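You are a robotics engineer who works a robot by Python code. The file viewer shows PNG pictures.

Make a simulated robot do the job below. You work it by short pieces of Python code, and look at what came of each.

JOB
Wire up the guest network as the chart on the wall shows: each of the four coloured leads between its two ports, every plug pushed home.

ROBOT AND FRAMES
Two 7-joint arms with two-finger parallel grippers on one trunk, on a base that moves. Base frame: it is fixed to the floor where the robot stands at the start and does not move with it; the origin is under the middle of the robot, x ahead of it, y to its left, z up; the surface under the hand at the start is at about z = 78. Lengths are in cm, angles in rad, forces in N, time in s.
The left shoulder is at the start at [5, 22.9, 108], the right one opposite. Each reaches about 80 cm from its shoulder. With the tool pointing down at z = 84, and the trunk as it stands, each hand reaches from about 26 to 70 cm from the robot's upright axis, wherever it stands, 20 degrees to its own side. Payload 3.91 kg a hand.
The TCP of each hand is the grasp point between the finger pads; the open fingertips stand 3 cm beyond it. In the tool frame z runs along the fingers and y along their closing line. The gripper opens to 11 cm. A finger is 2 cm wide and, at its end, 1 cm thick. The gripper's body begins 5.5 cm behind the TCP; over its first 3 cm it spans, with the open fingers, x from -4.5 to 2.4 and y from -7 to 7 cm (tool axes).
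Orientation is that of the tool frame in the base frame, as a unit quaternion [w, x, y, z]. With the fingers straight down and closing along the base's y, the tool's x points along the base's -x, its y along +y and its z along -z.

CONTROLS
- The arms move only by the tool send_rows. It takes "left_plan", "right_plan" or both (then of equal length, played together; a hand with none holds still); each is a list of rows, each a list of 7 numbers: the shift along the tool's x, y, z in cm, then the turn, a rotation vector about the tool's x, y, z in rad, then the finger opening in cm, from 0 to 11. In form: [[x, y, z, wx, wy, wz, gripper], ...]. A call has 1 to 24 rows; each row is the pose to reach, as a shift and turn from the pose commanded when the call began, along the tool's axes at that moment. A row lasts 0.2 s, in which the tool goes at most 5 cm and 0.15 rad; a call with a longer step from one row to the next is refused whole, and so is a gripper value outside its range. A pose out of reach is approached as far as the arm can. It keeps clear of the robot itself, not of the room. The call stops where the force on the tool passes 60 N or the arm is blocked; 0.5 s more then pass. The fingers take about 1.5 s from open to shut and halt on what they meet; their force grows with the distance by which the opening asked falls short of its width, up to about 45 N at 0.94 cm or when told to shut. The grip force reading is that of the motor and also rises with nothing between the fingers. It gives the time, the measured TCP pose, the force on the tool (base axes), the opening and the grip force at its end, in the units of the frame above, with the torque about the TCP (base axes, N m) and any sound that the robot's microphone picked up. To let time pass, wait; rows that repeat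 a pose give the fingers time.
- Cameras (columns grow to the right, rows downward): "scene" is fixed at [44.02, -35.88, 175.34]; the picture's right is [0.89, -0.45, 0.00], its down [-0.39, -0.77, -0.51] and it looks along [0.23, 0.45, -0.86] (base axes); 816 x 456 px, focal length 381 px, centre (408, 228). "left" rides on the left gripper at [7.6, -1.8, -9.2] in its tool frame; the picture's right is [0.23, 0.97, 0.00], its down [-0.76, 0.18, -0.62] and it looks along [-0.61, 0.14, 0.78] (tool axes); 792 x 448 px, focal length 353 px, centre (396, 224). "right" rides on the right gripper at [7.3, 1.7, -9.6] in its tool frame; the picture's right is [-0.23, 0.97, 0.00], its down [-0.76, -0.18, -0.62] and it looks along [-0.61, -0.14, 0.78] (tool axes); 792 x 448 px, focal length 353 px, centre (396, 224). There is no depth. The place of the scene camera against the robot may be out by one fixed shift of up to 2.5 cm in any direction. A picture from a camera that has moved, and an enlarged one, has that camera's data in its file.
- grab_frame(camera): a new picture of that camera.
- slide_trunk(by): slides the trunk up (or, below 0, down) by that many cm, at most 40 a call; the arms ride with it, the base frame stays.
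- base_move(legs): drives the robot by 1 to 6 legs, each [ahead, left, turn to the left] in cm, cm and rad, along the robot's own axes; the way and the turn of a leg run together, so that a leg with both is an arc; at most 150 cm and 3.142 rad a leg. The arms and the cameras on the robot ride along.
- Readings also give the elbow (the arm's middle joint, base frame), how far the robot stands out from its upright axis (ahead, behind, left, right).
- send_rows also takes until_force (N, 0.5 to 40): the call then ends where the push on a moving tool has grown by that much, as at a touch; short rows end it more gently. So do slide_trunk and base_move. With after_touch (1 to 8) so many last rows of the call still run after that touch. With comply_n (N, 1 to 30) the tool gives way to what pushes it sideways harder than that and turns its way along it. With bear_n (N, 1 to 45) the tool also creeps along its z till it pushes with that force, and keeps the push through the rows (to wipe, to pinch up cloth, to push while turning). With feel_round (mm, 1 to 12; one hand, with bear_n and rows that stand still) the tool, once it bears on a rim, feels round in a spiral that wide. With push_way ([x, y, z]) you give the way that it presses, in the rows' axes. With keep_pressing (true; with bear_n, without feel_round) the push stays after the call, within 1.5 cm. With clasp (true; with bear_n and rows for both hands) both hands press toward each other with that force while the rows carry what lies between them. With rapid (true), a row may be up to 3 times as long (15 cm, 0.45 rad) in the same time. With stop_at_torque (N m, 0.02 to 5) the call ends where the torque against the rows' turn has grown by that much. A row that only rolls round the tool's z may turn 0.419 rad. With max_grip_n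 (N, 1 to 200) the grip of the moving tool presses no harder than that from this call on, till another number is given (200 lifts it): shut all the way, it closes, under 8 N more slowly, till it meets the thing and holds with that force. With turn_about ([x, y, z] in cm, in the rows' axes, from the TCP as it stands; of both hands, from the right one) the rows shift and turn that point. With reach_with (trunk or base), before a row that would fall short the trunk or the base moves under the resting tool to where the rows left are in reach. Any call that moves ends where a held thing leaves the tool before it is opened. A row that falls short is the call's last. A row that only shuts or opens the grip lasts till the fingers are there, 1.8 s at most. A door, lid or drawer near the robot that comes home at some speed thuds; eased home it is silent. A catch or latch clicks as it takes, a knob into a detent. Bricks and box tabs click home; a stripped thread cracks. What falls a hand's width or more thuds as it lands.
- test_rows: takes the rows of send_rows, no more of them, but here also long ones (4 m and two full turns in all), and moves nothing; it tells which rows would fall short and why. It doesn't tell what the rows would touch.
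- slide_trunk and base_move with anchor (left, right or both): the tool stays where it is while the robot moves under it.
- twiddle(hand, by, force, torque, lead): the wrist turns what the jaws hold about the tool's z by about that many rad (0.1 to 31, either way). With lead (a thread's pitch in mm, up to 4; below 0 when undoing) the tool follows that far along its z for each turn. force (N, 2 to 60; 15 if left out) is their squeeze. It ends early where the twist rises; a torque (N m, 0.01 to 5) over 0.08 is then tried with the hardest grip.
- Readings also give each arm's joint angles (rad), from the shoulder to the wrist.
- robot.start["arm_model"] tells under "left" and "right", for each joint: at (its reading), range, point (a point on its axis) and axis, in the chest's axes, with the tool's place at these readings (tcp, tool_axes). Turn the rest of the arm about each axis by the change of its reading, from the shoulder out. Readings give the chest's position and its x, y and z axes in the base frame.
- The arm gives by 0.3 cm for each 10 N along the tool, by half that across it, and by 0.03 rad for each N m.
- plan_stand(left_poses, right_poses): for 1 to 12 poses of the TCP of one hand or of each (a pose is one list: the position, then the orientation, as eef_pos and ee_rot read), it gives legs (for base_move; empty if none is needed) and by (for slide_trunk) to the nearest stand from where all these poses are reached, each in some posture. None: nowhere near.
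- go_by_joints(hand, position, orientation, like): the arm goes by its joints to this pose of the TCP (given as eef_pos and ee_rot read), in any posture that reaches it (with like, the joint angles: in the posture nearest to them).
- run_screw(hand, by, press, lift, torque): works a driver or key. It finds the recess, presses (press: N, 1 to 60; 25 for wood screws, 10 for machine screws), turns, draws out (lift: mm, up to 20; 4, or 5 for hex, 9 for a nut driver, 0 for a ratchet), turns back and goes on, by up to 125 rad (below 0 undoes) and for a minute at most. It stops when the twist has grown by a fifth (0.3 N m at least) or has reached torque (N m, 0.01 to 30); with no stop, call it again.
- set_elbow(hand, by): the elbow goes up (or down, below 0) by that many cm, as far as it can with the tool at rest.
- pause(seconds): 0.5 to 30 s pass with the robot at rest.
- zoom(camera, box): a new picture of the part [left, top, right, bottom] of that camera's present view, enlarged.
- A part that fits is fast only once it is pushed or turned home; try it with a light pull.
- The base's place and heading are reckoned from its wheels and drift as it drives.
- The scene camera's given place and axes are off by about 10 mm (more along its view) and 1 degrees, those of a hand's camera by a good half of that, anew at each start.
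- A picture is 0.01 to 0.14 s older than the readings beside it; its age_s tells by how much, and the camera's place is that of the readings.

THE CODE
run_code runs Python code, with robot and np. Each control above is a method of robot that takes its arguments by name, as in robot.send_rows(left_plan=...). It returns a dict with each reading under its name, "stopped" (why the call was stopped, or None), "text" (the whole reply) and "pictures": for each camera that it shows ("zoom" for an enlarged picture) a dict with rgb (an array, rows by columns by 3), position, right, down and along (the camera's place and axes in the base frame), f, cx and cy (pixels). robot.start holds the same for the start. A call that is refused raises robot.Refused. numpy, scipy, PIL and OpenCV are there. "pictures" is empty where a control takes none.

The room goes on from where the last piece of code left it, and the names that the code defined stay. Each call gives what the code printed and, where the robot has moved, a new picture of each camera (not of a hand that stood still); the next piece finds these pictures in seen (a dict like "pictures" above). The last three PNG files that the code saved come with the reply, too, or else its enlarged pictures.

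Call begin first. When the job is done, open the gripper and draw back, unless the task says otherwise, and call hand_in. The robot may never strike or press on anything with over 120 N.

Request:
begin()

```text
The code runs in /workdir/runs/start0.
clock: 0.0
left_eef_pos: [35.69, 21.45, 113.35]
left_ee_rot: [0.0, 0.0, 1.0, 0.0]
left_force: [0.3, -0.4, -0.7]
left_torque: [0.0, 0.0, -0.02]
left_opening: 10.96
left_gripper_force: 0.0
left_joint angles: [2.072, 0.871, -1.356, 1.88, 2.105, -2.011, 1.168]
left_elbow: [23.53, 45.27, 118.82]
right_eef_pos: [40.38, -9.78, 109.08]
right_ee_rot: [0.0, 0.0, 1.0, 0.0]
right_force: [-0.3, 0.0, -0.3]
right_torque: [0.02, 0.03, -0.01]
right_opening: 10.99
right_gripper_force: 0.2
right_joint angles: [1.89, 0.511, -1.318, 1.721, -1.215, 1.918, -1.833]
right_elbow: [31.31, -36.45, 117.37]
trunk travel left (down, up): [-30.0, 20.3]
robot x, y, heading: [-0.27, -0.01, 0.004]
stands out: [45.0, 29.5, 52.0, 42.9]
chest position: [0.0, -0.07, 108.06]
chest axes: [[1.0, 0.0, 0.0], [0.0, 1.0, 0.0], [0.0, 0.0, 1.0]]
at 0 s; pictures: scene, right, left
```

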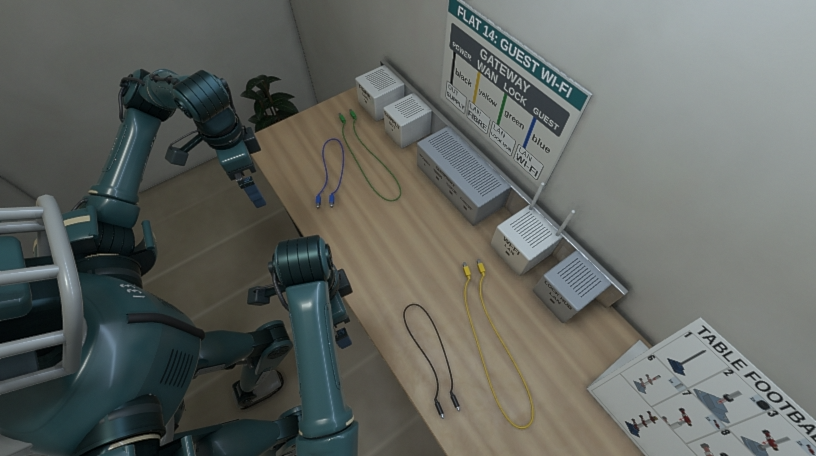

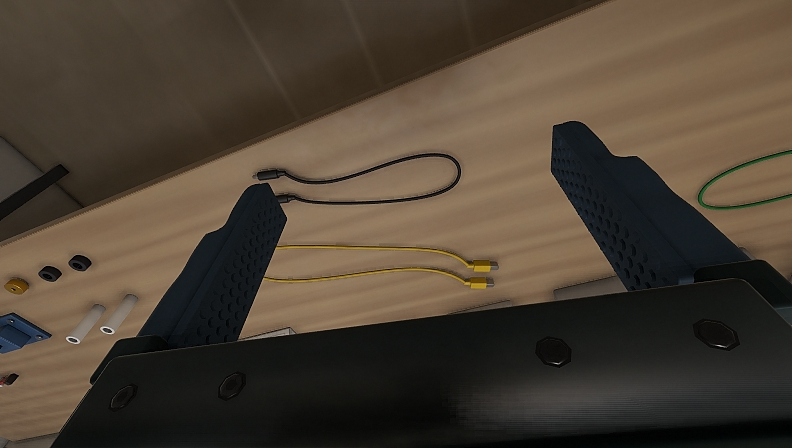

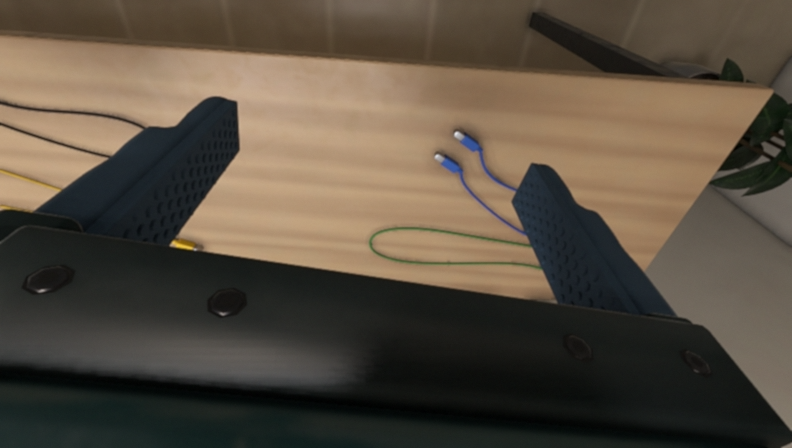

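```python
import numpy as np, PIL.Image as I
print(robot.start.keys())
print(robot.start['arm_model'])
for k,v in robot.start['pictures'].items(): print(k,{a:b for a,b in v.items() if a!='rgb'})
robot.zoom(camera='scene',box=[420,0,620,190])
robot.zoom(camera='scene',box=[340,50,520,230])
robot.zoom(camera='scene',box=[440,170,640,330])
```

```text
dict_keys(['stopped', 'text', 'clock', 'left_eef_pos', 'left_ee_rot', 'left_force', 'left_torque', 'left_opening', 'left_gripper_force', 'left_joint angles', 'left_elbow', 'right_eef_pos', 'right_ee_rot', 'right_force', 'right_torque', 'right_opening', 'right_gripper_force', 'right_joint angles', 'right_elbow', 'trunk travel left (down, up)', 'robot x, y, heading', 'stands out', 'chest position', 'chest axes', 'pictures', 'arm_model'])
{'left': {'at': [2.07171, 0.87057, -1.35664, 1.8792, 2.10469, -2.0101, 1.16763], 'range': [[-1.15192, 2.96706], [-0.40143, 2.56563], [-2.56563, 2.56563], [0.03491, 2.51327], [-2.86234, 2.86234], [-2.00713, 2.00713], [-3.00197, 3.00197]], 'point': [[5.0, 16.46, 0.0], [5.0, 22.9, 0.0], [10.26, 30.01, 2.88], [23.63, 45.35, 10.68], [28.46, 38.43, 15.69], [35.71, 21.46, 24.37], [35.71, 21.46, 18.87]], 'axis': [[0.0, -1.0, 0.0], [-0.4802, 0.0, 0.8772], [-0.5653, -0.7647, -0.3094], [0.6117, -0.1369, -0.7791], [-0.3557, 0.8321, -0.4255], [-0.9195, -0.393, 0.0002], [0.0001, 0.0004, 1.0]], 'slides': [False, False, False, False, False, False, False], 'tcp': [35.71, 21.45, 5.37], 'tool_axes': [[-1.0, -0.0008, 0.0001], [-0.0008, 1.0, -0.0004], [-0.0001, -0.0004, -1.0]]}, 'right': {'at': [1.88949, 0.51208, -1.31825, 1.72142, -1.2144, 1.91812, -1.83277], 'range': [[-1.15192, 2.96706], [-0.40143, 2.56563], [-2.56563, 2.56563], [0.03491, 2.51327], [-2.86234, 2.86234], [-2.00713, 2.00713], [-3.00197, 3.00197]],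 'point': [[5.0, -16.46, 0.0], [5.0, -22.9, 0.0], [12.7, -27.46, 2.54], [31.41, -36.4, 9.24], [35.5, -28.4, 13.17], [40.47, -9.87, 20.11], [40.47, -9.87, 14.61]], 'axis': [[0.0, -1.0, 0.0], [0.3134, 0.0, -0.9496], [0.8278, -0.4899, 0.2732], [-0.4197, -0.2178, 0.8812], [0.2438, 0.9081, 0.3406], [-0.9658, 0.2593, 0.0], [0.0, 0.0001, -1.0]], 'slides': [False, False, False, False, False, False, False], 'tcp': [40.47, -9.87, 1.11], 'tool_axes': [[-1.0, 0.0004, 0.0], [0.0004, 1.0, 0.0001], [0.0, 0.0001, -1.0]]}}
scene {'position': array([ 44.02, -35.88, 175.34]), 'right': array([ 0.8924, -0.4513,  0.    ]), 'down': array([-0.3885, -0.768 , -0.5091]), 'along': array([ 0.2298,  0.4543, -0.8607]), 'f': 380.8, 'cx': 408.0, 'cy': 228.0, 'age_s': 0.106}
right {'position': array([ 33.2 ,  -8.2 , 118.81]), 'right': array([ 2.268e-01,  9.740e-01, -1.000e-04]), 'down': array([ 0.761 , -0.1772,  0.6241]), 'along': array([ 0.6078, -0.1417, -0.7814]), 'f': 352.8, 'cx': 396.0, 'cy': 224.0, 'age_s': 0.115}
left {'position': array([ 28.09,  19.63, 122.65]), 'right': array([-0.2302,  0.9732, -0.0014]), 'down': array([0.7614, 0.1811, 0.6224]), 'along': array([ 0.6059,  0.1423, -0.7827]), 'f': 352.8, 'cx': 396.0, 'cy': 224.0, 'age_s': 0.118}
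at 0 s; pictures: 002_zoom.png, 003_zoom.png, 004_zoom.png
```

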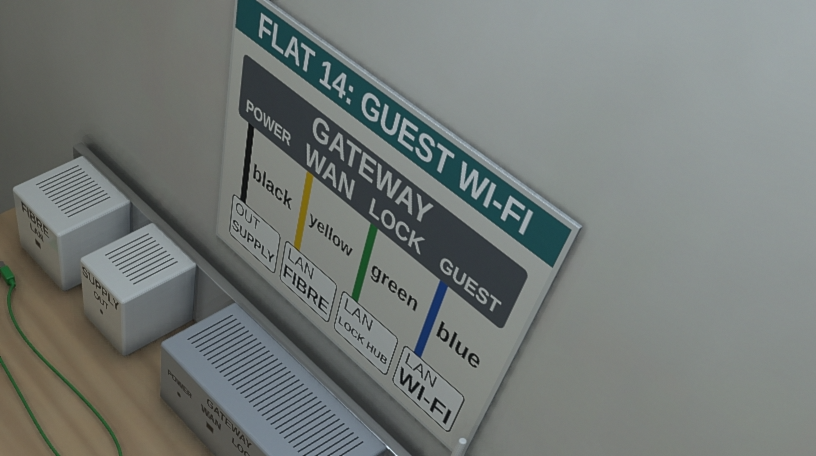

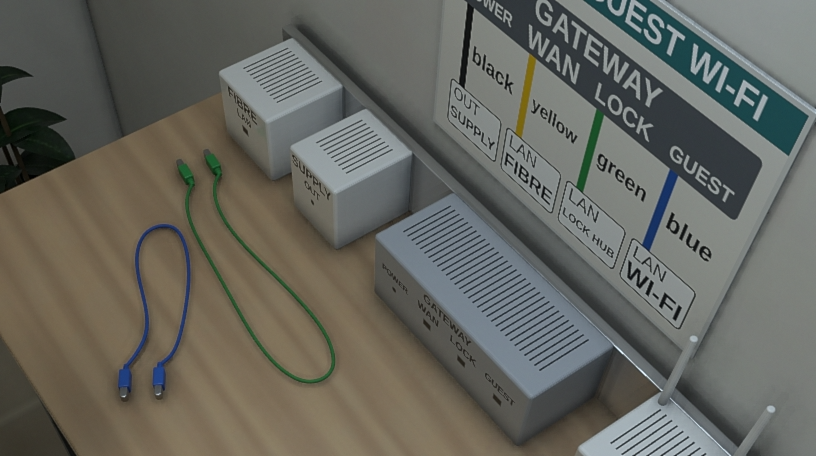

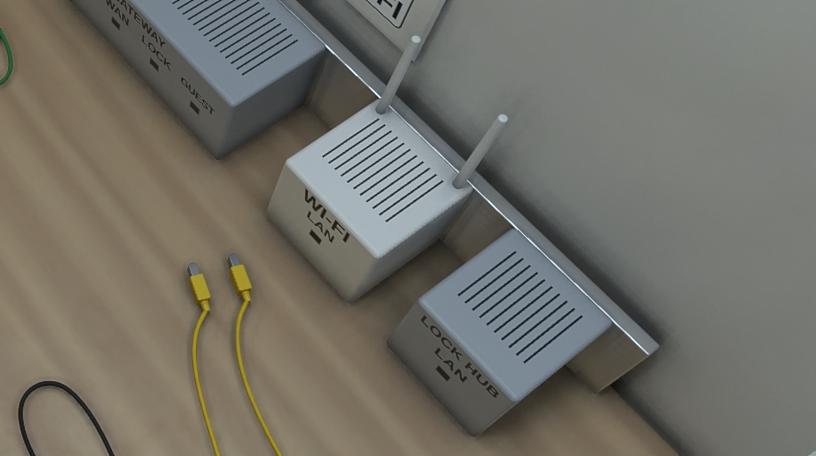

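```python
from scipy.spatial.transform import Rotation as Rot
np.set_printoptions(precision=2,suppress=True,linewidth=150)
def ray(p,u,v):
    d=np.array(p['along'])+np.array(p['right'])*(u-p['cx'])/p['f']+np.array(p['down'])*(v-p['cy'])/p['f']
    return np.array(p['position']),d/np.linalg.norm(d)
def onz(p,u,v,z):
    o,d=ray(p,u,v); return o+d*(z-o[2])/d[2]
def proj(p,X):
    r=np.array(X)-p['position']; a=r@p['along']
    return np.array([p['cx']+p['f']*(r@p['right'])/a,p['cy']+p['f']*(r@p['down'])/a])
def tri(*obs):
    A=np.zeros((3,3));b=np.zeros(3)
    for p,u,v in obs:
        o,d=ray(p,u,v);M=np.eye(3)-np.outer(d,d);A+=M;b+=M@o
    X=np.linalg.solve(A,b)
    return X,[np.round(proj(p,X)-[u,v],1) for p,u,v in obs]
S=robot.start['pictures']['scene'];L0=robot.start['pictures']['left'];R0=robot.start['pictures']['right']
for n,uv in dict(blue1=(318,202),blue2=(332,201),green1=(342,119),green2=(353,115),y1=(467,270),y2=(481,267),k1=(440,409),k2=(456,402),gwbr=(474,224),gwbl=(417,165),wifibr=(523,275),wifibl=(492,243),lockbr=(565,322),lockbl=(534,291),supbr=(402,146),fibbr=(376,120),edge1=(255,135),edge2=(300,230),edge3=(420,456),edge4=(358,86)).items():
    print(n,onz(S,*uv,78))
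print(tri((S,318,202),(L0,466,140)),tri((S,332,201),(L0,449,163)))
print(tri((S,467,270),(R0,482,266)),tri((S,440,409),(R0,268,175)))
for b in ([300,100,420,220],[390,240,550,440]): robot.zoom(camera='scene',box=b)
```

```text
blue1 [49.37 36.41 78.  ]
blue2 [53.37 34.81 78.  ]
green1 [69.39 66.55 78.  ]
green2 [73.68 66.64 78.  ]
y1 [78.55 -4.06 78.  ]
y2 [82.52 -5.05 78.  ]
k1 [ 54.62 -31.35  78.  ]
k2 [ 58.69 -31.74  78.  ]
gwbr [88.24  7.84 78.  ]
gwbl [83.53 35.66 78.  ]
wifibr [ 91.59 -12.35  78.  ]
wifibl [89.48 -0.02 78.  ]
lockbr [ 93.54 -28.12  78.  ]
lockbl [ 91.49 -17.55  78.  ]
supbr [82.82 45.35 78.  ]
fibbr [80.03 60.61 78.  ]
edge1 [39.54 72.94 78.  ]
edge2 [41.16 29.32 78.  ]
edge3 [ 46.13 -37.53  78.  ]
edge4 [81.38 80.19 78.  ]
(array([48.08, 35.11, 77.5 ]), [array([-2.2,  5.6]), array([ 4.8, 12.4])]) (array([52.31, 34.16, 76.67]), [array([-1.7,  5.2]), array([ 4.7, 10.5])])
(array([79.3 , -3.48, 75.67]), [array([0.1, 0.6]), array([1. , 0.3])]) (array([ 54.53, -31.47,  75.51]), [array([-0.9,  1.7]), array([2.5, 2. ])])
at 0 s; pictures: 005_zoom.png, 006_zoom.png
```

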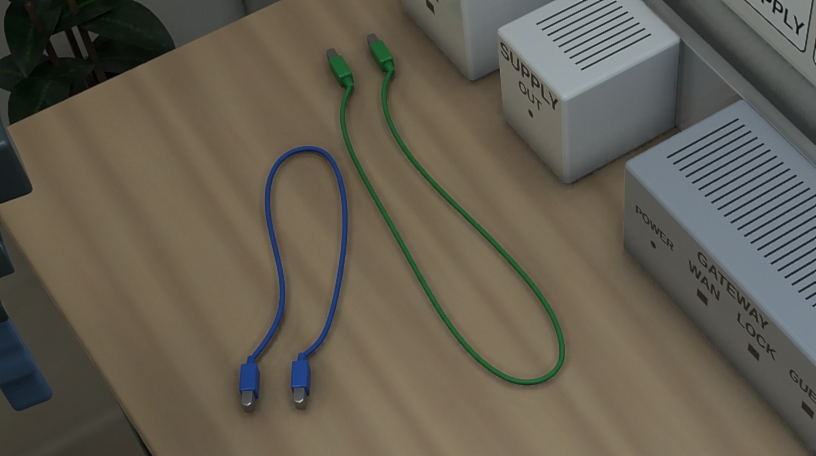

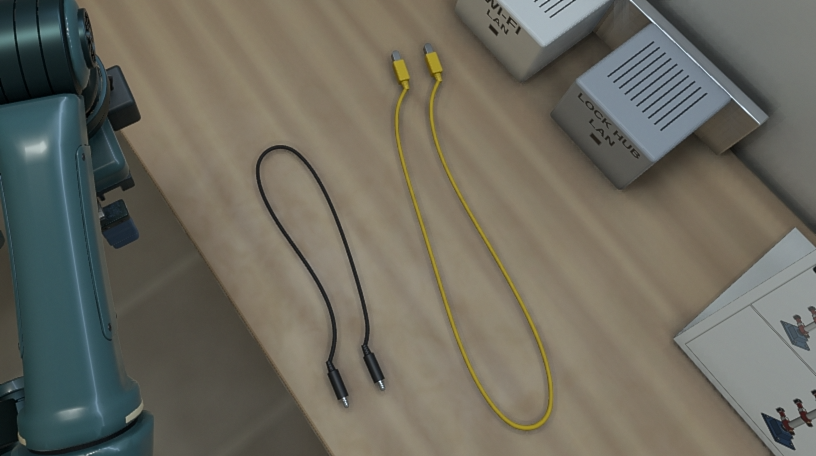

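```python
for z in (75,76,78):
    print(z,[onz(L0,*uv,z) for uv in [(0,35),(400,60),(770,88)]],[onz(R0,*uv,z) for uv in [(0,245),(300,125),(610,2)]])
    print([onz(S,*uv,z) for uv in [(255,134),(272,165),(400,420),(420,455)]])
print(robot.start['text'])
robot.zoom(camera='scene',box=[0,150,450,456])
robot.zoom(camera='scene',box=[560,280,816,456])
```

```text
75 [array([ 47.6 , -25.14,  75.  ]), array([39.17, 22.7 , 75.  ]), array([31.27, 71.  , 75.  ])] [array([ 56.66, -81.53,  75.  ]), array([ 48.43, -24.55,  75.  ]), array([43.14, 12.72, 75.  ])]
[array([39.54, 76.77, 75.  ]), array([40.84, 60.07, 75.  ]), array([ 45.38, -29.01,  75.  ]), array([ 46.29, -37.41,  75.  ])]
76 [array([ 47.19, -24.2 ,  76.  ]), array([38.94, 22.64, 76.  ]), array([31.2 , 69.93, 76.  ])] [array([ 56.13, -79.85,  76.  ]), array([ 48.08, -24.18,  76.  ]), array([42.92, 12.24, 76.  ])]
[array([39.58, 75.65, 76.  ]), array([40.87, 59.12, 76.  ]), array([ 45.37, -29.07,  76.  ]), array([ 46.27, -37.39,  76.  ])]
78 [array([ 46.37, -22.32,  78.  ]), array([38.48, 22.51, 78.  ]), array([31.07, 67.77, 78.  ])] [array([ 55.06, -76.51,  78.  ]), array([ 47.39, -23.43,  78.  ]), array([42.46, 11.28, 78.  ])]
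[array([39.67, 73.4 , 78.  ]), array([40.93, 57.21, 78.  ]), array([ 45.34, -29.21,  78.  ]), array([ 46.22, -37.36,  78.  ])]
clock: 0.0
left_eef_pos: [35.69, 21.45, 113.35]
left_ee_rot: [0.0, 0.0, 1.0, 0.0]
left_force: [0.3, -0.4, -0.7]
left_torque: [0.0, 0.0, -0.02]
left_opening: 10.96
left_gripper_force: 0.0
left_joint angles: [2.072, 0.871, -1.356, 1.88, 2.105, -2.011, 1.168]
left_elbow: [23.53, 45.27, 118.82]
right_eef_pos: [40.38, -9.78, 109.08]
right_ee_rot: [0.0, 0.0, 1.0, 0.0]
right_force: [-0.3, 0.0, -0.3]
right_torque: [0.02, 0.03, -0.01]
right_opening: 10.99
right_gripper_force: 0.2
right_joint angles: [1.89, 0.511, -1.318, 1.721, -1.215, 1.918, -1.833]
right_elbow: [31.31, -36.45, 117.37]
trunk travel left (down, up): [-30.0, 20.3]
robot x, y, heading: [-0.27, -0.01, 0.004]
stands out: [45.0, 29.5, 52.0, 42.9]
chest position: [0.0, -0.07, 108.06]
chest axes: [[1.0, 0.0, 0.0], [0.0, 1.0, 0.0], [0.0, 0.0, 1.0]]
at 0 s; pictures: 007_zoom.png, 008_zoom.png
```

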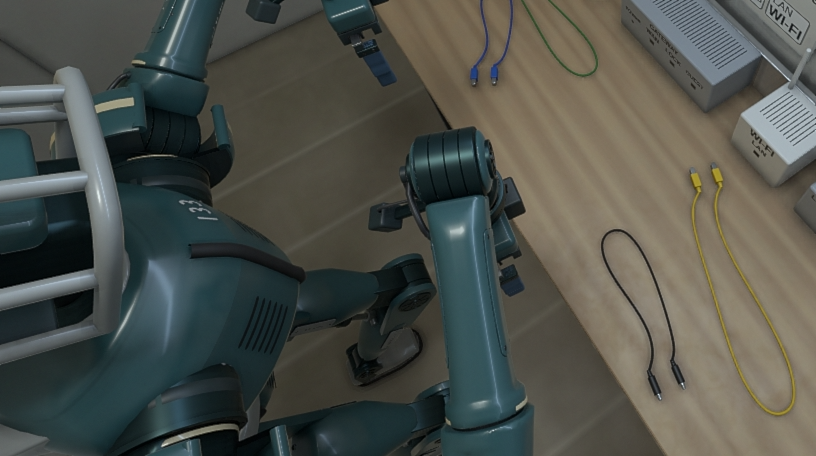

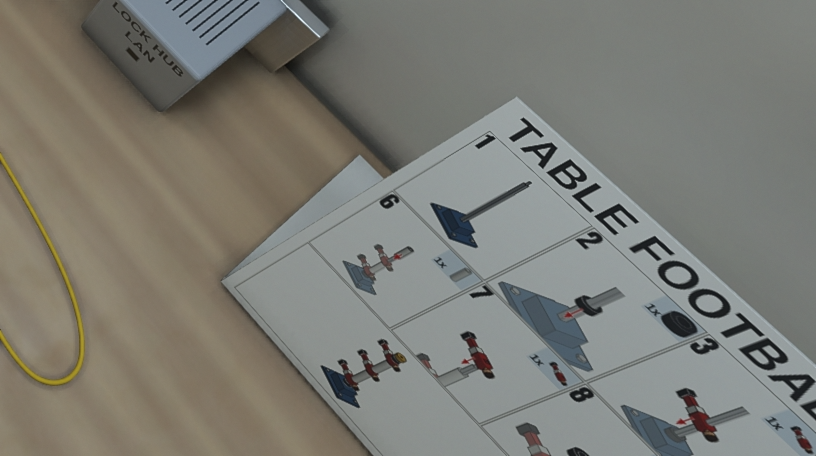

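```python
import time,pickle
ST={}
def upd(r):
    for k,v in r.items():
        if k not in('pictures','text'): ST[k]=v
    return r
upd(robot.start)
def q2R(q): return Rot.from_quat([q[1],q[2],q[3],q[0]]).as_matrix()
def R2q(R):
    q=Rot.from_matrix(R).as_quat(); return [float(q[3]),float(q[0]),float(q[1]),float(q[2])]
def pose(h): return np.array(ST[h+'_eef_pos'],float),q2R(ST[h+'_ee_rot'])
def Rz(a): return Rot.from_rotvec([0,0,a]).as_matrix()
def Ry(a): return Rot.from_rotvec([0,a,0]).as_matrix()
def Rx(a): return Rot.from_rotvec([a,0,0]).as_matrix()
RD=np.diag([-1.,1,-1])
def ori(yaw,tilt=0,roll=0):
    # yaw: heading of the tool's -x (forward) ; tilt: fingers lean forward
    return Rz(yaw)@Rx(roll)@Ry(-tilt)@RD
def brief(r,h=None):
    for hh in ([h] if h else ['left','right']):
        print(hh,'pos',ST[hh+'_eef_pos'],'rot',ST[hh+'_ee_rot'],'F',ST[hh+'_force'],'T',ST[hh+'_torque'],'open',ST[hh+'_opening'],'gf',ST[hh+'_gripper_force'])
    print('stopped:',r.get('stopped'),'clock',ST['clock'])
r=upd(robot.base_move(legs=[[0,0,0.163],[12,0,0]]))
print(r['text'])
```

```text
clock: 2.2
left_eef_pos: [43.46, 28.94, 113.37]
left_ee_rot: [0.0, -0.083, 0.997, 0.001]
left_force: [0.0, -0.9, 0.5]
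left_torque: [0.0, 0.01, 0.03]
left_opening: 10.96
left_gripper_force: 0.0
left_joint angles: [2.072, 0.871, -1.356, 1.88, 2.105, -2.011, 1.168]
left_elbow: [27.4, 50.31, 118.71]
right_eef_pos: [53.26, -1.35, 109.22]
right_ee_rot: [-0.001, -0.082, 0.997, 0.0]
right_force: [0.0, -0.6, 0.1]
right_torque: [0.0, -0.01, 0.0]
right_opening: 10.99
right_gripper_force: 0.2
right_joint angles: [1.89, 0.511, -1.318, 1.721, -1.215, 1.918, -1.833]
right_elbow: [48.44, -28.73, 117.22]
trunk travel left (down, up): [-30.0, 20.3]
robot x, y, heading: [11.72, 1.97, 0.165]
stands out: [45.0, 29.5, 52.0, 42.9]
chest position: [11.72, 1.9, 108.05]
chest axes: [[0.9864, 0.1641, -0.0005], [-0.1641, 0.9864, 0.0], [0.0005, 0.0001, 1.0]]
at 2 s; pictures: scene, right, left
```

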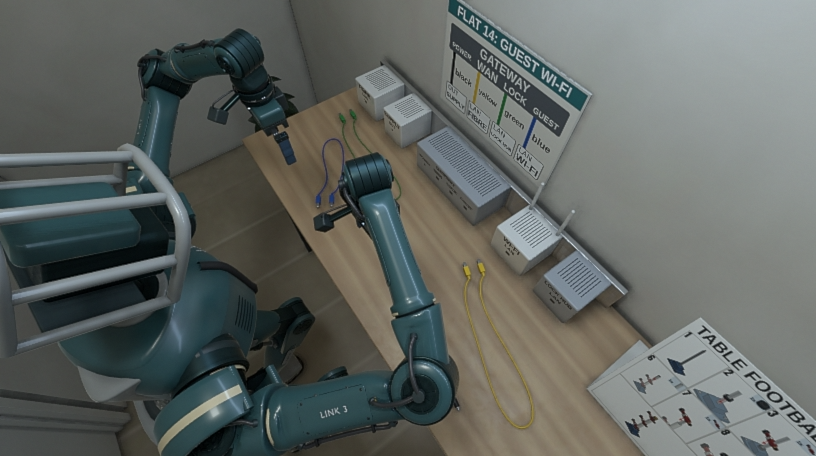

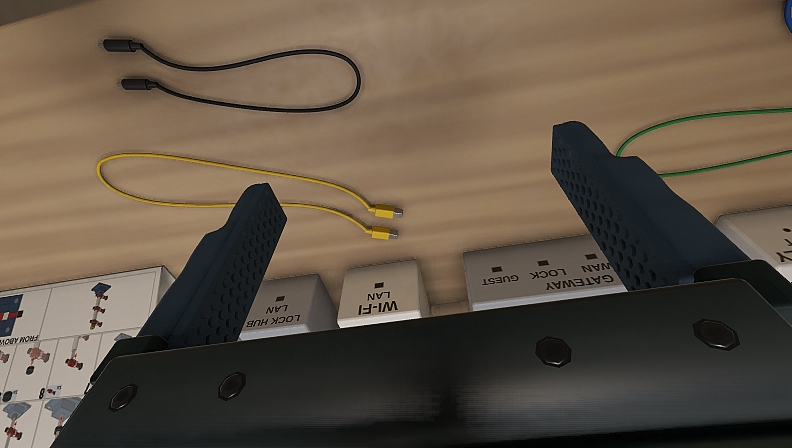

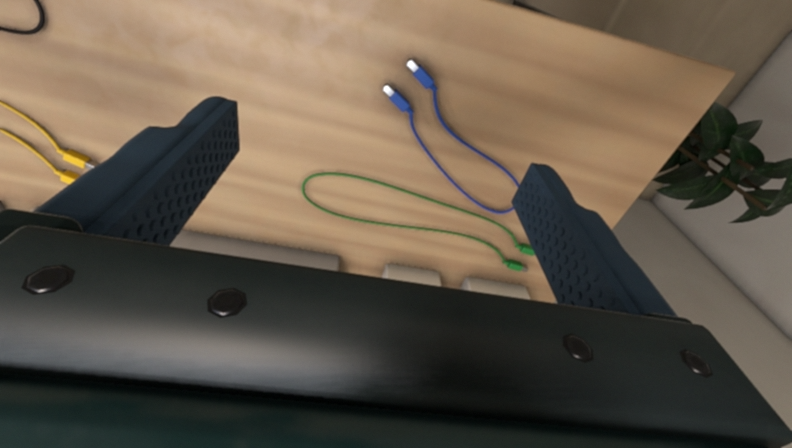

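```python
TH=0.167
RT=Rz(TH)
def B(x): return RT@np.array(x,float)     # table frame -> base
def T(x): return RT.T@np.array(x,float)
def tori(yaw,tilt=0,roll=0): return ori(yaw+TH,tilt,roll)
GR={'left':11.,'right':11.}
def rows_to(h,p,R,g=None,step=4.0,astep=0.12,nmin=1):
    p0,R0_=pose(h); d=R0_.T@(np.array(p)-p0); w=Rot.from_matrix(R0_.T@R).as_rotvec()
    n=int(max(nmin,np.ceil(np.linalg.norm(d)/step),np.ceil(np.linalg.norm(w)/astep)))
    g=GR[h] if g is None else g
    return [list(map(float,list(d*i/n)+list(w*i/n)+[g])) for i in range(1,n+1)]
LAST={}
def send(h,rows,**kw):
    r=upd(robot.send_rows(**{h+'_plan':rows},**kw)); GR[h]=rows[-1][6]
    LAST.update(r['pictures']); LAST['r']=r
    if r['stopped']: print('STOPPED:',r['stopped'])
    return r
def go(h,p,R=None,g=None,step=4.0,astep=0.12,nmin=1,**kw):
    if R is None: R=pose(h)[1]
    for it in range(6):
        rows=rows_to(h,p,R,g,step,astep,nmin)
        r=send(h,rows[:24],**kw)
        if r['stopped'] or len(rows)<=24: break
    pe,Re=pose(h); e=np.linalg.norm(pe-p); a=np.linalg.norm(Rot.from_matrix(Re.T@R).as_rotvec())
    if (e>0.4 or a>0.03) and not r['stopped']: print('OFF by',round(e,2),round(a,3),[l for l in r['text'].split('\n') if ':' not in l or 'short' in l])
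    return r
def test(h,p,R):
    p0,R0_=pose(h); d=R0_.T@(np.array(p)-p0); w=Rot.from_matrix(R0_.T@R).as_rotvec()
    r=robot.test_rows(**{h+'_plan':[list(map(float,list(d)+list(w)+[GR[h]]))]}); return r['text']
def show(h):
    p,R=pose(h); print(h,'T',T(p),'F',T(ST[h+'_force']),'Tq',T(ST[h+'_torque']),'open',ST[h+'_opening'],'gf',ST[h+'_gripper_force'],'q',ST[h+'_joint angles'],'elb',T(ST[h+'_elbow']),'t',ST['clock'])
for uv,zs in [((258,320),(85,95,105)),((314,318),(35,45,55)),((303,372),(0,5))]:
    print(uv,[T(onz(S,*uv,z)) for z in zs])
show('right')
print(test('right',B([60,-12,98]),tori(0,0.5)))
```

```text
(258, 320) [array([24.74,  1.03, 85.  ]), array([26.14, -3.81, 95.  ]), array([ 27.55,  -8.65, 105.  ])]
(314, 318) [array([34.97, 13.45, 35.  ]), array([35.14,  9.45, 45.  ]), array([35.32,  5.45, 55.  ])]
(303, 372) [array([18.63,  9.15,  0.  ]), array([19.17,  7.67,  5.  ])]
right T [ 52.29 -10.18 109.22] F [-0.1  -0.59  0.1 ] Tq [-0.   -0.01  0.  ] open 10.99 gf 0.2 q [1.89, 0.511, -1.318, 1.721, -1.215, 1.918, -1.833] elb [ 42.99 -36.38 117.22] t 2.2
every row is in reach
at 2 s; pictures: scene
```

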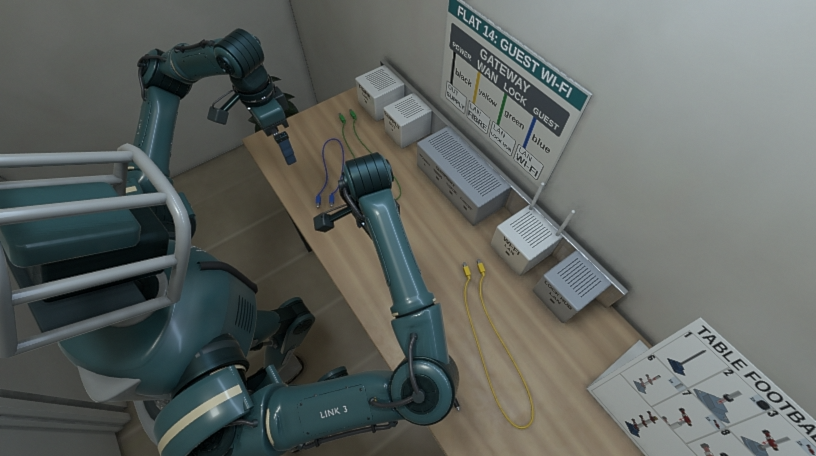

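```python
r=upd(robot.base_move(legs=[[9,0,0]]));print(r['stopped'],ST['robot x, y, heading'])
r=go('right',B([70,-16,92]),tori(0,0.45));show('right')
def save(p,name,box=None,scale=1,flip=True):
    im=I.fromarray(p['rgb'])
    if box: im=im.crop(box)
    if scale!=1: im=im.resize((int(im.width*scale),int(im.height*scale)),I.BICUBIC)
    if flip: im=im.rotate(180)
    im.save(name)
V1=r['pictures']['right']
```

```text
None [20.45, 3.1, 0.166]
right T [ 70.18 -16.12  91.94] F [ 0.31 -0.56 -0.1 ] Tq [ 0.03 -0.01  0.03] open 10.99 gf 0.1 q [1.682, 0.77, -1.67, 1.974, -1.929, 1.365, -1.885] elb [ 49.21 -43.57 110.38] t 5.3
Traceback (most recent call last):
  File "code6", line 10, in <module>
    V1=r['pictures']['right']
       ~~~~~~~~~~~~~^^^^^^^^^
KeyError: 'right'
at 5 s; pictures: scene, right, left
```

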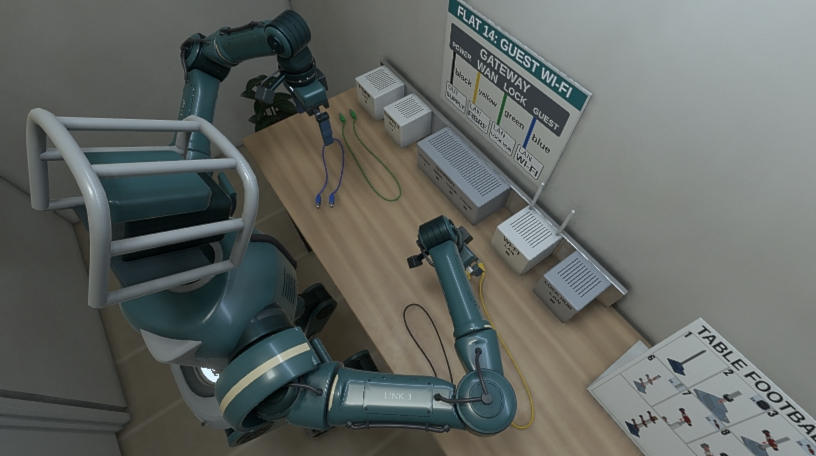

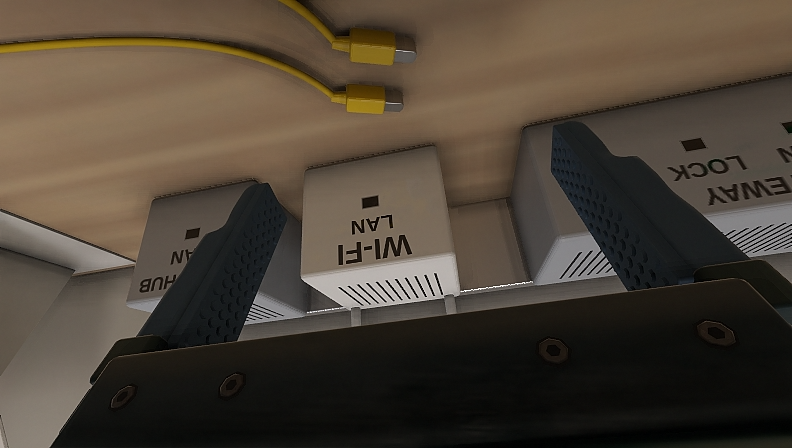

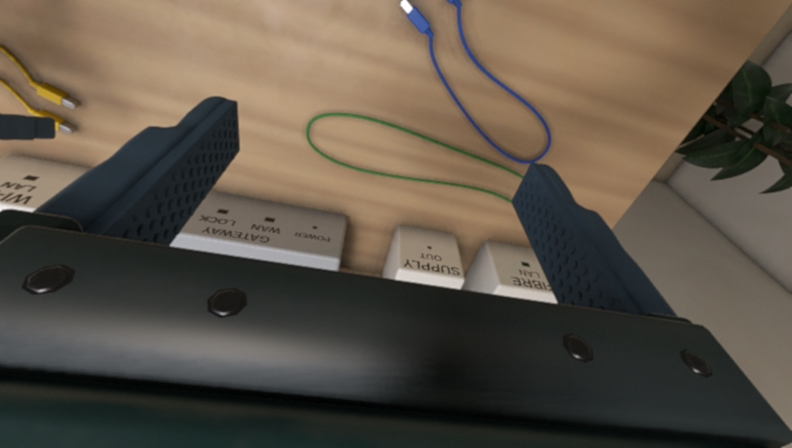

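```python
def grab(h='right'):
    r=robot.grab_frame(camera=h); p=r['pictures'][h]; return p
def zoom(box,h='right'):
    r=robot.zoom(camera=h,box=[int(b) for b in box]); return r['pictures']['zoom']
def zat(u,v,w=132,h='right'):
    hh=w*448/792; u=np.clip(u,w/2,792-w/2); v=np.clip(v,hh/2,448-hh/2)
    return zoom([round(u-w/2),round(v-hh/2),round(u+w/2),round(v+hh/2)],h)
V1=seen['right']
Z1a=zoom([290,15,470,120]);Z1b=zat(370,203)
print({a:b for a,b in Z1b.items() if a!='rgb'},Z1b['rgb'].shape)
```

```text
{'position': array([61.33, -4.28, 97.38]), 'right': array([0.04, 0.99, 0.1 ]), 'down': array([ 0.44, -0.11,  0.89]), 'along': array([ 0.9 ,  0.01, -0.44]), 'f': 2116.9, 'cx': 552.0, 'cy': 350.0, 'age_s': 0.122} (448, 792, 3)
at 5 s; pictures: 016_zoom.png, 017_zoom.png
```

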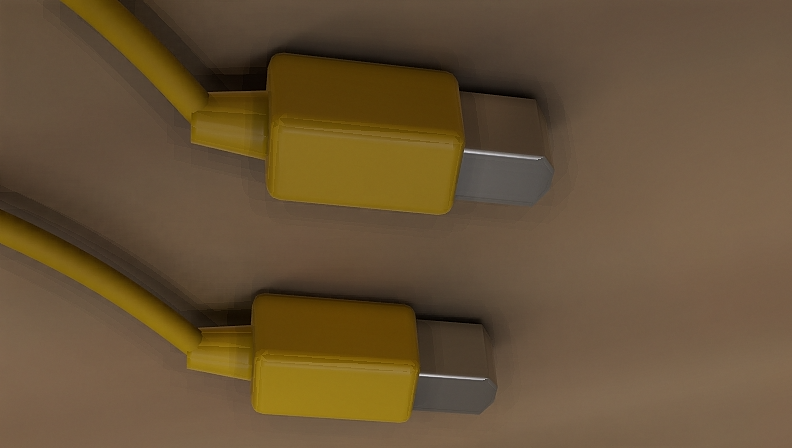

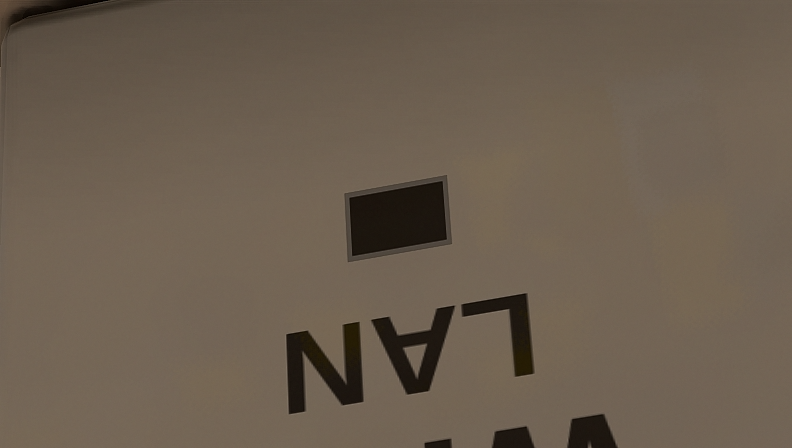

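```python
import cv2
print(V1['position'].tolist(),V1['right'].tolist(),ST['right_eef_pos'],ST['right_ee_rot'])
def quad(p,uv,dbg=None):
    g=cv2.cvtColor(p['rgb'],cv2.COLOR_RGB2GRAY).astype(np.float32); g=cv2.GaussianBlur(g,(0,0),1.0)
    lo=np.percentile(g,0.3); bg=np.median(g)
    m=(g<lo+0.4*(bg-lo)).astype(np.uint8)
    n,lab,st,cen=cv2.connectedComponentsWithStats(m)
    best=None
    for i in range(1,n):
        if st[i,4]<300: continue
        c=max(cv2.findContours((lab==i).astype(np.uint8),cv2.RETR_EXTERNAL,cv2.CHAIN_APPROX_NONE)[0],key=len)
        hull=cv2.convexHull(c); sol=st[i,4]/max(cv2.contourArea(hull),1)
        if sol<0.9: continue
        x,y,w,h=st[i,:4]
        if x==0 or y==0 or x+w>=g.shape[1] or y+h>=g.shape[0]: continue
        ap=cv2.approxPolyDP(hull,0.04*cv2.arcLength(hull,True),True)
        if len(ap)!=4: continue
        d=np.linalg.norm(cen[i]-uv)
        if best is None or d<best[0]: best=(d,c[:,0,:].astype(float),ap[:,0,:].astype(float))
    if best is None: return None
    _,c,ap=best; lines=[]
    from scipy.ndimage import map_coordinates as mc
    cc=ap.mean(0)
    for k in range(4):
        a,b=ap[k],ap[(k+1)%4]; t=(b-a)/np.linalg.norm(b-a); nn=np.array([-t[1],t[0]])
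        if nn@(a-cc)<0: nn=-nn
        pts=[]
        for s in np.linspace(.2,.8,25):
            q=a+(b-a)*s; o=np.arange(-6,6.01,.25); P=q[None]+o[:,None]*nn
            pr=mc(g,[P[:,1],P[:,0]],order=1); dd=np.gradient(pr); j=np.argmax(dd); j0,j1=max(j-5,0),min(j+6,len(o))
            w=np.clip(dd[j0:j1],0,None)**2; pts.append(q+nn*(w@o[j0:j1])/(w.sum()+1e-9))
        vx,vy,x0,y0=cv2.fitLine(np.array(pts,np.float32),cv2.DIST_HUBER,0,.01,.01).ravel()
        lines.append(np.cross([x0,y0,1],[x0+vx,y0+vy,1]))
    C=np.array([(lambda x:x[:2]/x[2])(np.cross(lines[k-1],lines[k])) for k in range(4)])+0.5
    x=np.cross(np.cross([*C[0],1],[*C[2],1]),np.cross([*C[1],1],[*C[3],1]))
    return x[:2]/x[2],C
print(quad(Z1b,np.array([396,224])))
r=go('right',B([72,-8,88]),tori(0.0,0.7));show('right')
V2=grab()
```

```text
[61.33, -4.28, 97.38] [0.042, 0.9942, 0.0987] [71.88, -4.23, 91.94] [0.221, -0.08, 0.972, 0.019]
(array([397.55, 218.48]), array([[442.58, 181.07],
       [446.75, 239.56],
       [352.33, 256.06],
       [349.33, 197.83]]))
right T [71.95 -8.05 88.  ] F [0.33 0.76 0.4 ] Tq [ 0.03 -0.   -0.05] open 10.99 gf 0.0 q [1.571, 0.527, -1.754, 1.951, -2.356, 1.347, -1.567] elb [ 53.53 -37.   107.86] t 6.4
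at 6 s; pictures: scene, right
```

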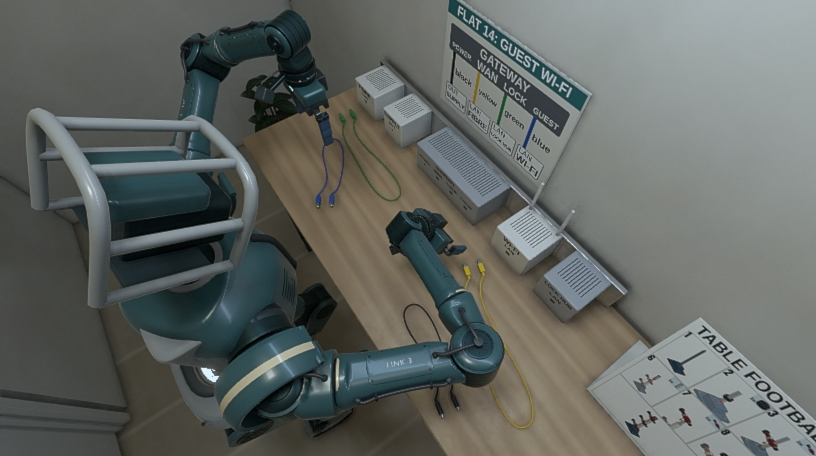

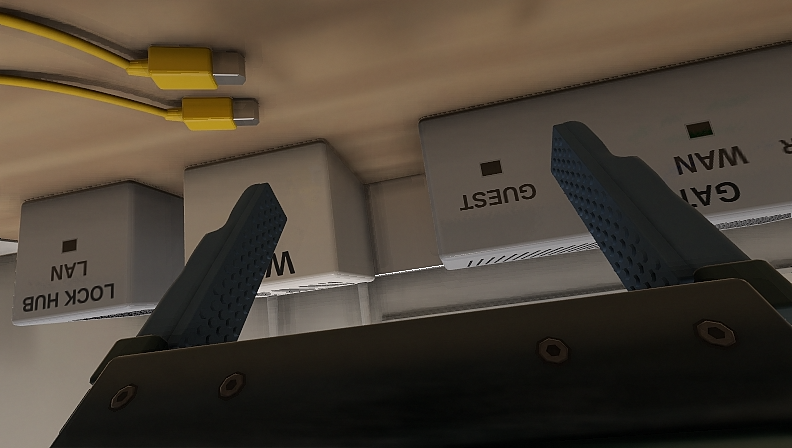

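```python
for n,a,b in [('hub',(192,233),(69,245.5)),('wifi bl corner',(436,145),(326,139)),('gw br corner',(522,125),(419,120)),('wifi top',(456,254),(335,273)),('y2 top front corner',(384,113),(233,129)),('y1',(394,64),(214,88))]:
    X,e=tri((V1,*a),(V2,*b));print(n,T(X),e)
def onu(p,u,v,U):
    o,d=ray(p,u,v);o=T(o);d=T(d);return o+d*(U-o[0])/d[0]
```

```text
hub [ 83.59 -36.25  82.7 ] [array([-0.2, -0.3]), array([0.3, 0.2])]
wifi bl corner [ 84.56 -14.24  78.07] [array([-0.7, -0.8]), array([0.9, 0.9])]
gw br corner [84.17 -7.02 78.31] [array([0., 0.]), array([-0.1, -0.1])]
wifi top [ 83.56 -14.33  88.51] [array([-1.7, -1.7]), array([1.8, 1.7])]
y2 top front corner [ 77.47 -17.34  79.96] [array([-1.4, -1.9]), array([2.1, 2. ])]
y1 [ 73.86 -15.85  79.95] [array([-1.6, -2.5]), array([2.8, 2.8])]
at 6 s; pictures: none, as the robot has not moved
```

```python
PORT={'hub':np.array([84,-36.3,82.7])}
PORT['wifi']=onu(V1,370,202,84);PORT['guest']=onu(V2,491,168,84);PORT['lock']=onu(V1,693,144,84);PORT['wan']=onu(V2,699,130,84)
print(PORT)
fm=np.zeros((448,792),np.uint8)
cv2.fillPoly(fm,[np.array([(268,180),(290,215),(240,345),(620,295),(548,170),(552,120),(585,118),(615,150),(645,155),(740,258),(792,280),(792,448),(0,448),(85,380),(135,330),(200,232),(228,210),(245,182)])],1)
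fm=cv2.dilate(fm,np.ones((25,25),np.uint8))
OBS=[]
def collect(tag=0):
    p=grab(); tp,tR=pose('right'); out=[]
    for n,X in PORT.items():
        if (B(X)-p['position'])@p['along']<5: continue
        u,v=proj(p,B(X))
        if not(20<u<772 and 20<v<428) or fm[int(v),int(u)]: continue
        z=zat(u,v); q=quad(z,proj(z,B(X)))
        if q is None: continue
        c,C=q; s=p['f']/z['f']
        cv=lambda a:(np.array(a)-[z['cx'],z['cy']])*s+[p['cx'],p['cy']]
        OBS.append(dict(n=n,tag=tag,cam={k:p[k] for k in p if k!='rgb'},uv=cv(c),C=cv(C),tp=tp,tR=tR)); out.append((n,np.round(cv(c)-[u,v],1)))
    print(out)
collect()
for u,v,z,yaw,tilt,roll in [(75,-19,86,0,0.55,0),(75,-19,88,0.45,0.4,0),(74,-21,88,-0.4,0.5,0),(75,-19,88,0,0.45,0.35),(75,-19,88,0,0.45,-0.35),(74,-15,88,0,0.05,0),(68,-10,98,0,0.45,0),(75,-3,86,0,0.55,0),(75,0,88,0.4,0.3,0),(72,-6,90,-0.3,0.7,0.2),(62,-16,88,0,0.6,0)]:
    r=go('right',B([u,v,z]),tori(yaw,tilt,roll))
    if r['stopped']: break
    robot.pause(seconds=0.5); upd(robot.pause(seconds=0.5)); collect()
```

```text
{'hub': array([ 84. , -36.3,  82.7]), 'wifi': array([ 84.  , -20.26,  82.85]), 'guest': array([84.  , -2.79, 83.03]), 'lock': array([84.  ,  3.6 , 83.26]), 'wan': array([84.  , 10.11, 83.23])}
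[('hub', array([-4.6, -0.6])), ('guest', array([0.1, 0.2])), ('wan', array([ 0.4, -0.1]))]
[('wifi', array([-0.4,  0.8])), ('guest', array([2. , 2.9]))]
[('wifi', array([-0.9,  0.3]))]
[('hub', array([-1. ,  0.8])), ('wifi', array([2.5, 1.7]))]
[('wifi', array([-2.1,  1.6])), ('guest', array([2.1, 2.3])), ('lock', array([1.3, 1.2]))]
[('hub', array([-2.1, -6. ])), ('wifi', array([ 0.3, -3.7]))]
[('wifi', array([-1.3,  0.1]))]
[('hub', array([-1.3, -2.9])), ('wifi', array([ 0.8, -1.7])), ('guest', array([ 1.8, -0.2])), ('wan', array([0.8, 0.8]))]
[('guest', array([-0.9, -1.2])), ('lock', array([-1. , -2.9]))]
[('guest', array([-1.5, -1.6])), ('lock', array([-0.8, -2.6])), ('wan', array([-2. , -0.6]))]
[('guest', array([0.5, 3.5])), ('lock', array([0.1, 2. ]))]
[('wifi', array([-0., -0.])), ('wan', array([0.3, 1.2]))]
at 33 s; pictures: scene, right, 087_zoom.png, 092_zoom.png, 093_zoom.png
```

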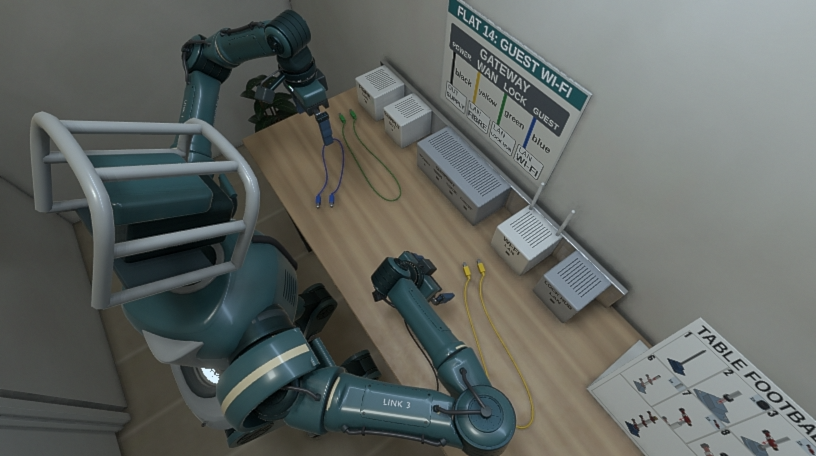

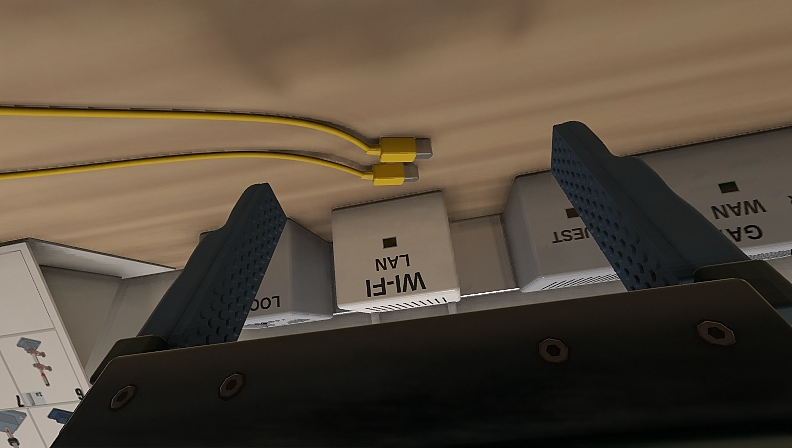

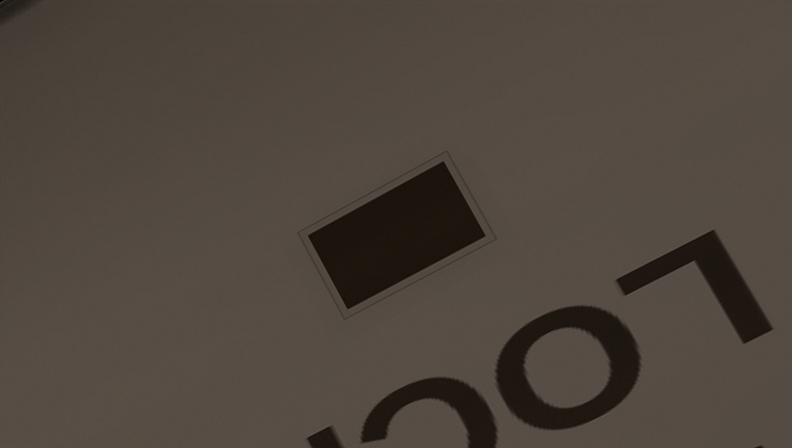

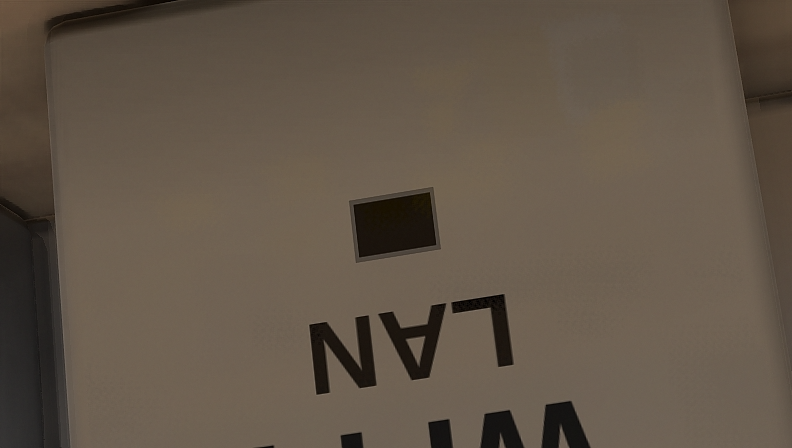

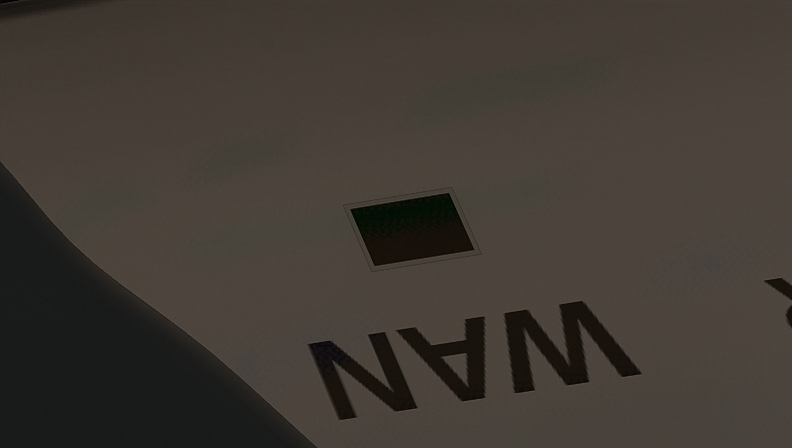

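```python
from scipy.optimize import least_squares
CAL={'right':np.zeros(6),'left':np.zeros(6)}
def fix(p,c=None,h='right'):
    c=CAL[h] if c is None else c
    M=np.array([p['right'],p['down'],p['along']]).T
    M2=M@Rot.from_rotvec(c[3:6]).as_matrix(); q=dict(p)
    q['position']=np.array(p['position'])+M@c[:3]; q['right'],q['down'],q['along']=M2.T
    return q
names=list(PORT)
def res(x,k1=False):
    out=[]
    for o in OBS:
        i=names.index(o['n']); p=fix(o['cam'],x[:6]); e=proj(p,B(x[8+3*i:11+3*i]))-[396,224]
        e=e*(1+x[6]+x[7]*(e@e)/352.8**2)+[396,224]
        out+=list(e-o['uv'])
    return np.array(out+list(x[:3]/0.6*.5)+list(x[3:6]/0.012*.5)+list(x[6:8]/(0.05 if k1 else 1e-5)))
x0=np.r_[np.zeros(8),np.concatenate([PORT[n] for n in names])]
for k1 in (True,False):
    s=least_squares(res,x0,args=(k1,),loss='soft_l1'); 
    cov=np.linalg.inv(s.jac.T@s.jac)*np.var(s.fun[:-8])
    print(np.round(s.x[:8],4).tolist(),np.round(np.sqrt(np.diag(cov))[:8],4).tolist(),'rms',np.std(s.fun[:-8]));print(s.x[8:].reshape(-1,3))
print(s.fun[:-8].reshape(-1,2).T)
```

```text
[-0.3633, -0.1674, 0.267, -0.0037, -0.0063, -0.0065, -0.0002, -0.0007] [0.1051, 0.1246, 0.1874, 0.0034, 0.0026, 0.0023, 0.0076, 0.0045] rms 0.7662613941827722
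[[ 83.39 -36.52  82.77]
 [ 83.9  -20.78  82.7 ]
 [ 84.03  -3.34  82.83]
 [ 84.08   3.06  82.87]
 [ 84.21   9.52  82.89]]
[-0.363, -0.1628, 0.2499, -0.0037, -0.0062, -0.0065, -0.0, -0.0] [0.1026, 0.1214, 0.071, 0.0032, 0.0025, 0.0023, 0.0, 0.0] rms 0.7673997269372225
[[ 83.4  -36.52  82.78]
 [ 83.9  -20.77  82.71]
 [ 84.03  -3.34  82.84]
 [ 84.08   3.06  82.87]
 [ 84.22   9.53  82.9 ]]
[[ 0.02  0.14 -0.56 -0.22  0.09  0.   -0.64 -1.88  1.27  0.27  0.17  0.19  0.42  0.37 -0.11 -0.43 -0.7  -0.05 -0.03 -0.01 -0.27 -0.21  0.4   0.22
  -0.05  0.29  0.43]
 [-0.22 -0.12  0.31 -0.69 -1.08 -2.64 -0.49  0.14  0.93  0.95  0.56  1.77  1.26 -0.06 -0.18  0.47  0.25  0.14  1.54  1.15 -0.2  -0.57 -0.25 -1.21
  -1.5  -0.27 -0.3 ]]
at 33 s; pictures: none, as the robot has not moved
```

```python
CAL['right']=s.x[:6].copy()
for i,n in enumerate(names): PORT[n]=s.x[8+3*i:11+3*i].copy()
for o in OBS[::2]:
    p=fix(o['cam']);P=np.array([onu(p,*c,PORT[o['n']][0]) for c in o['C']])-PORT[o['n']]
    print(o['n'],np.round(np.sort(P[:,1]),2),np.round(np.sort(P[:,2]),2))
# tool-frame camera
p=fix(grab());tp,tR=pose('right')
print(tR.T@(p['position']-tp),[ (tR.T@p[k]).round(4).tolist() for k in('right','down','along')])
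print(test('right',B([72,-18,88]),tori(np.pi/2,0.3)))
print(test('right',B([74,-18,80.5]),tori(np.pi/2,0.5)))
print(test('right',B([74,-18,80.5]),tori(np.pi/2,0.0)))
print(test('right',B([52,-42,80.5]),tori(-np.pi/2,0.3)))
```

```text
hub [-0.67 -0.66  0.64  0.65] [-0.44 -0.43  0.46  0.47]
wan [-0.61 -0.61  0.69  0.7 ] [-0.47 -0.46  0.44  0.45]
guest [-0.67 -0.67  0.62  0.62] [-0.4  -0.39  0.5   0.52]
hub [-0.58 -0.58  0.72  0.74] [-0.39 -0.38  0.5   0.52]
wifi [-0.71 -0.7   0.61  0.62] [-0.57 -0.55  0.35  0.36]
lock [-0.62 -0.62  0.67  0.67] [-0.51 -0.49  0.4   0.42]
wifi [-0.71 -0.7   0.61  0.62] [-0.55 -0.53  0.36  0.38]
hub [-0.64 -0.63  0.67  0.68] [-0.44 -0.41  0.47  0.48]
guest [-0.59 -0.59  0.71  0.72] [-0.48 -0.46  0.43  0.45]
guest [-0.64 -0.64  0.67  0.67] [-0.56 -0.54  0.35  0.36]
guest [-0.64 -0.63  0.67  0.67] [-0.45 -0.43  0.46  0.48]
wan [-0.69 -0.68  0.61  0.61] [-0.44 -0.42  0.47  0.48]
lock [-0.69 -0.68  0.62  0.62] [-0.38 -0.36  0.53  0.54]
wan [-0.7  -0.69  0.6   0.6 ] [-0.44 -0.43  0.47  0.48]
[ 7.35  1.14 -9.24] [[-0.2257, 0.9741, 0.0077], [-0.7619, -0.1716, -0.6246], [-0.6072, -0.1469, 0.7809]]
right hand would fall short: row 1 (row 1: joint 7 at its end (1 is at the shoulder); short by 4.3 cm and 0.646 rad; another posture of the arm reaches the last pose; with reach_with the robot looks for a place from which the rows are in reach)
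right hand would fall short: row 1 (row 1: joint 7 at its end (1 is at the shoulder); short by 6.2 cm and 0.663 rad; another posture of the arm reaches the last pose; with reach_with the robot looks for a place from which the rows are in reach)
right hand would fall short: row 1 (row 1: joint 7 at its end (1 is at the shoulder); short by 5.6 cm and 0.646 rad; another posture of the arm reaches the last pose; with reach_with the robot looks for a place from which the rows are in reach)
every row is in reach
at 33 s; pictures: scene
```

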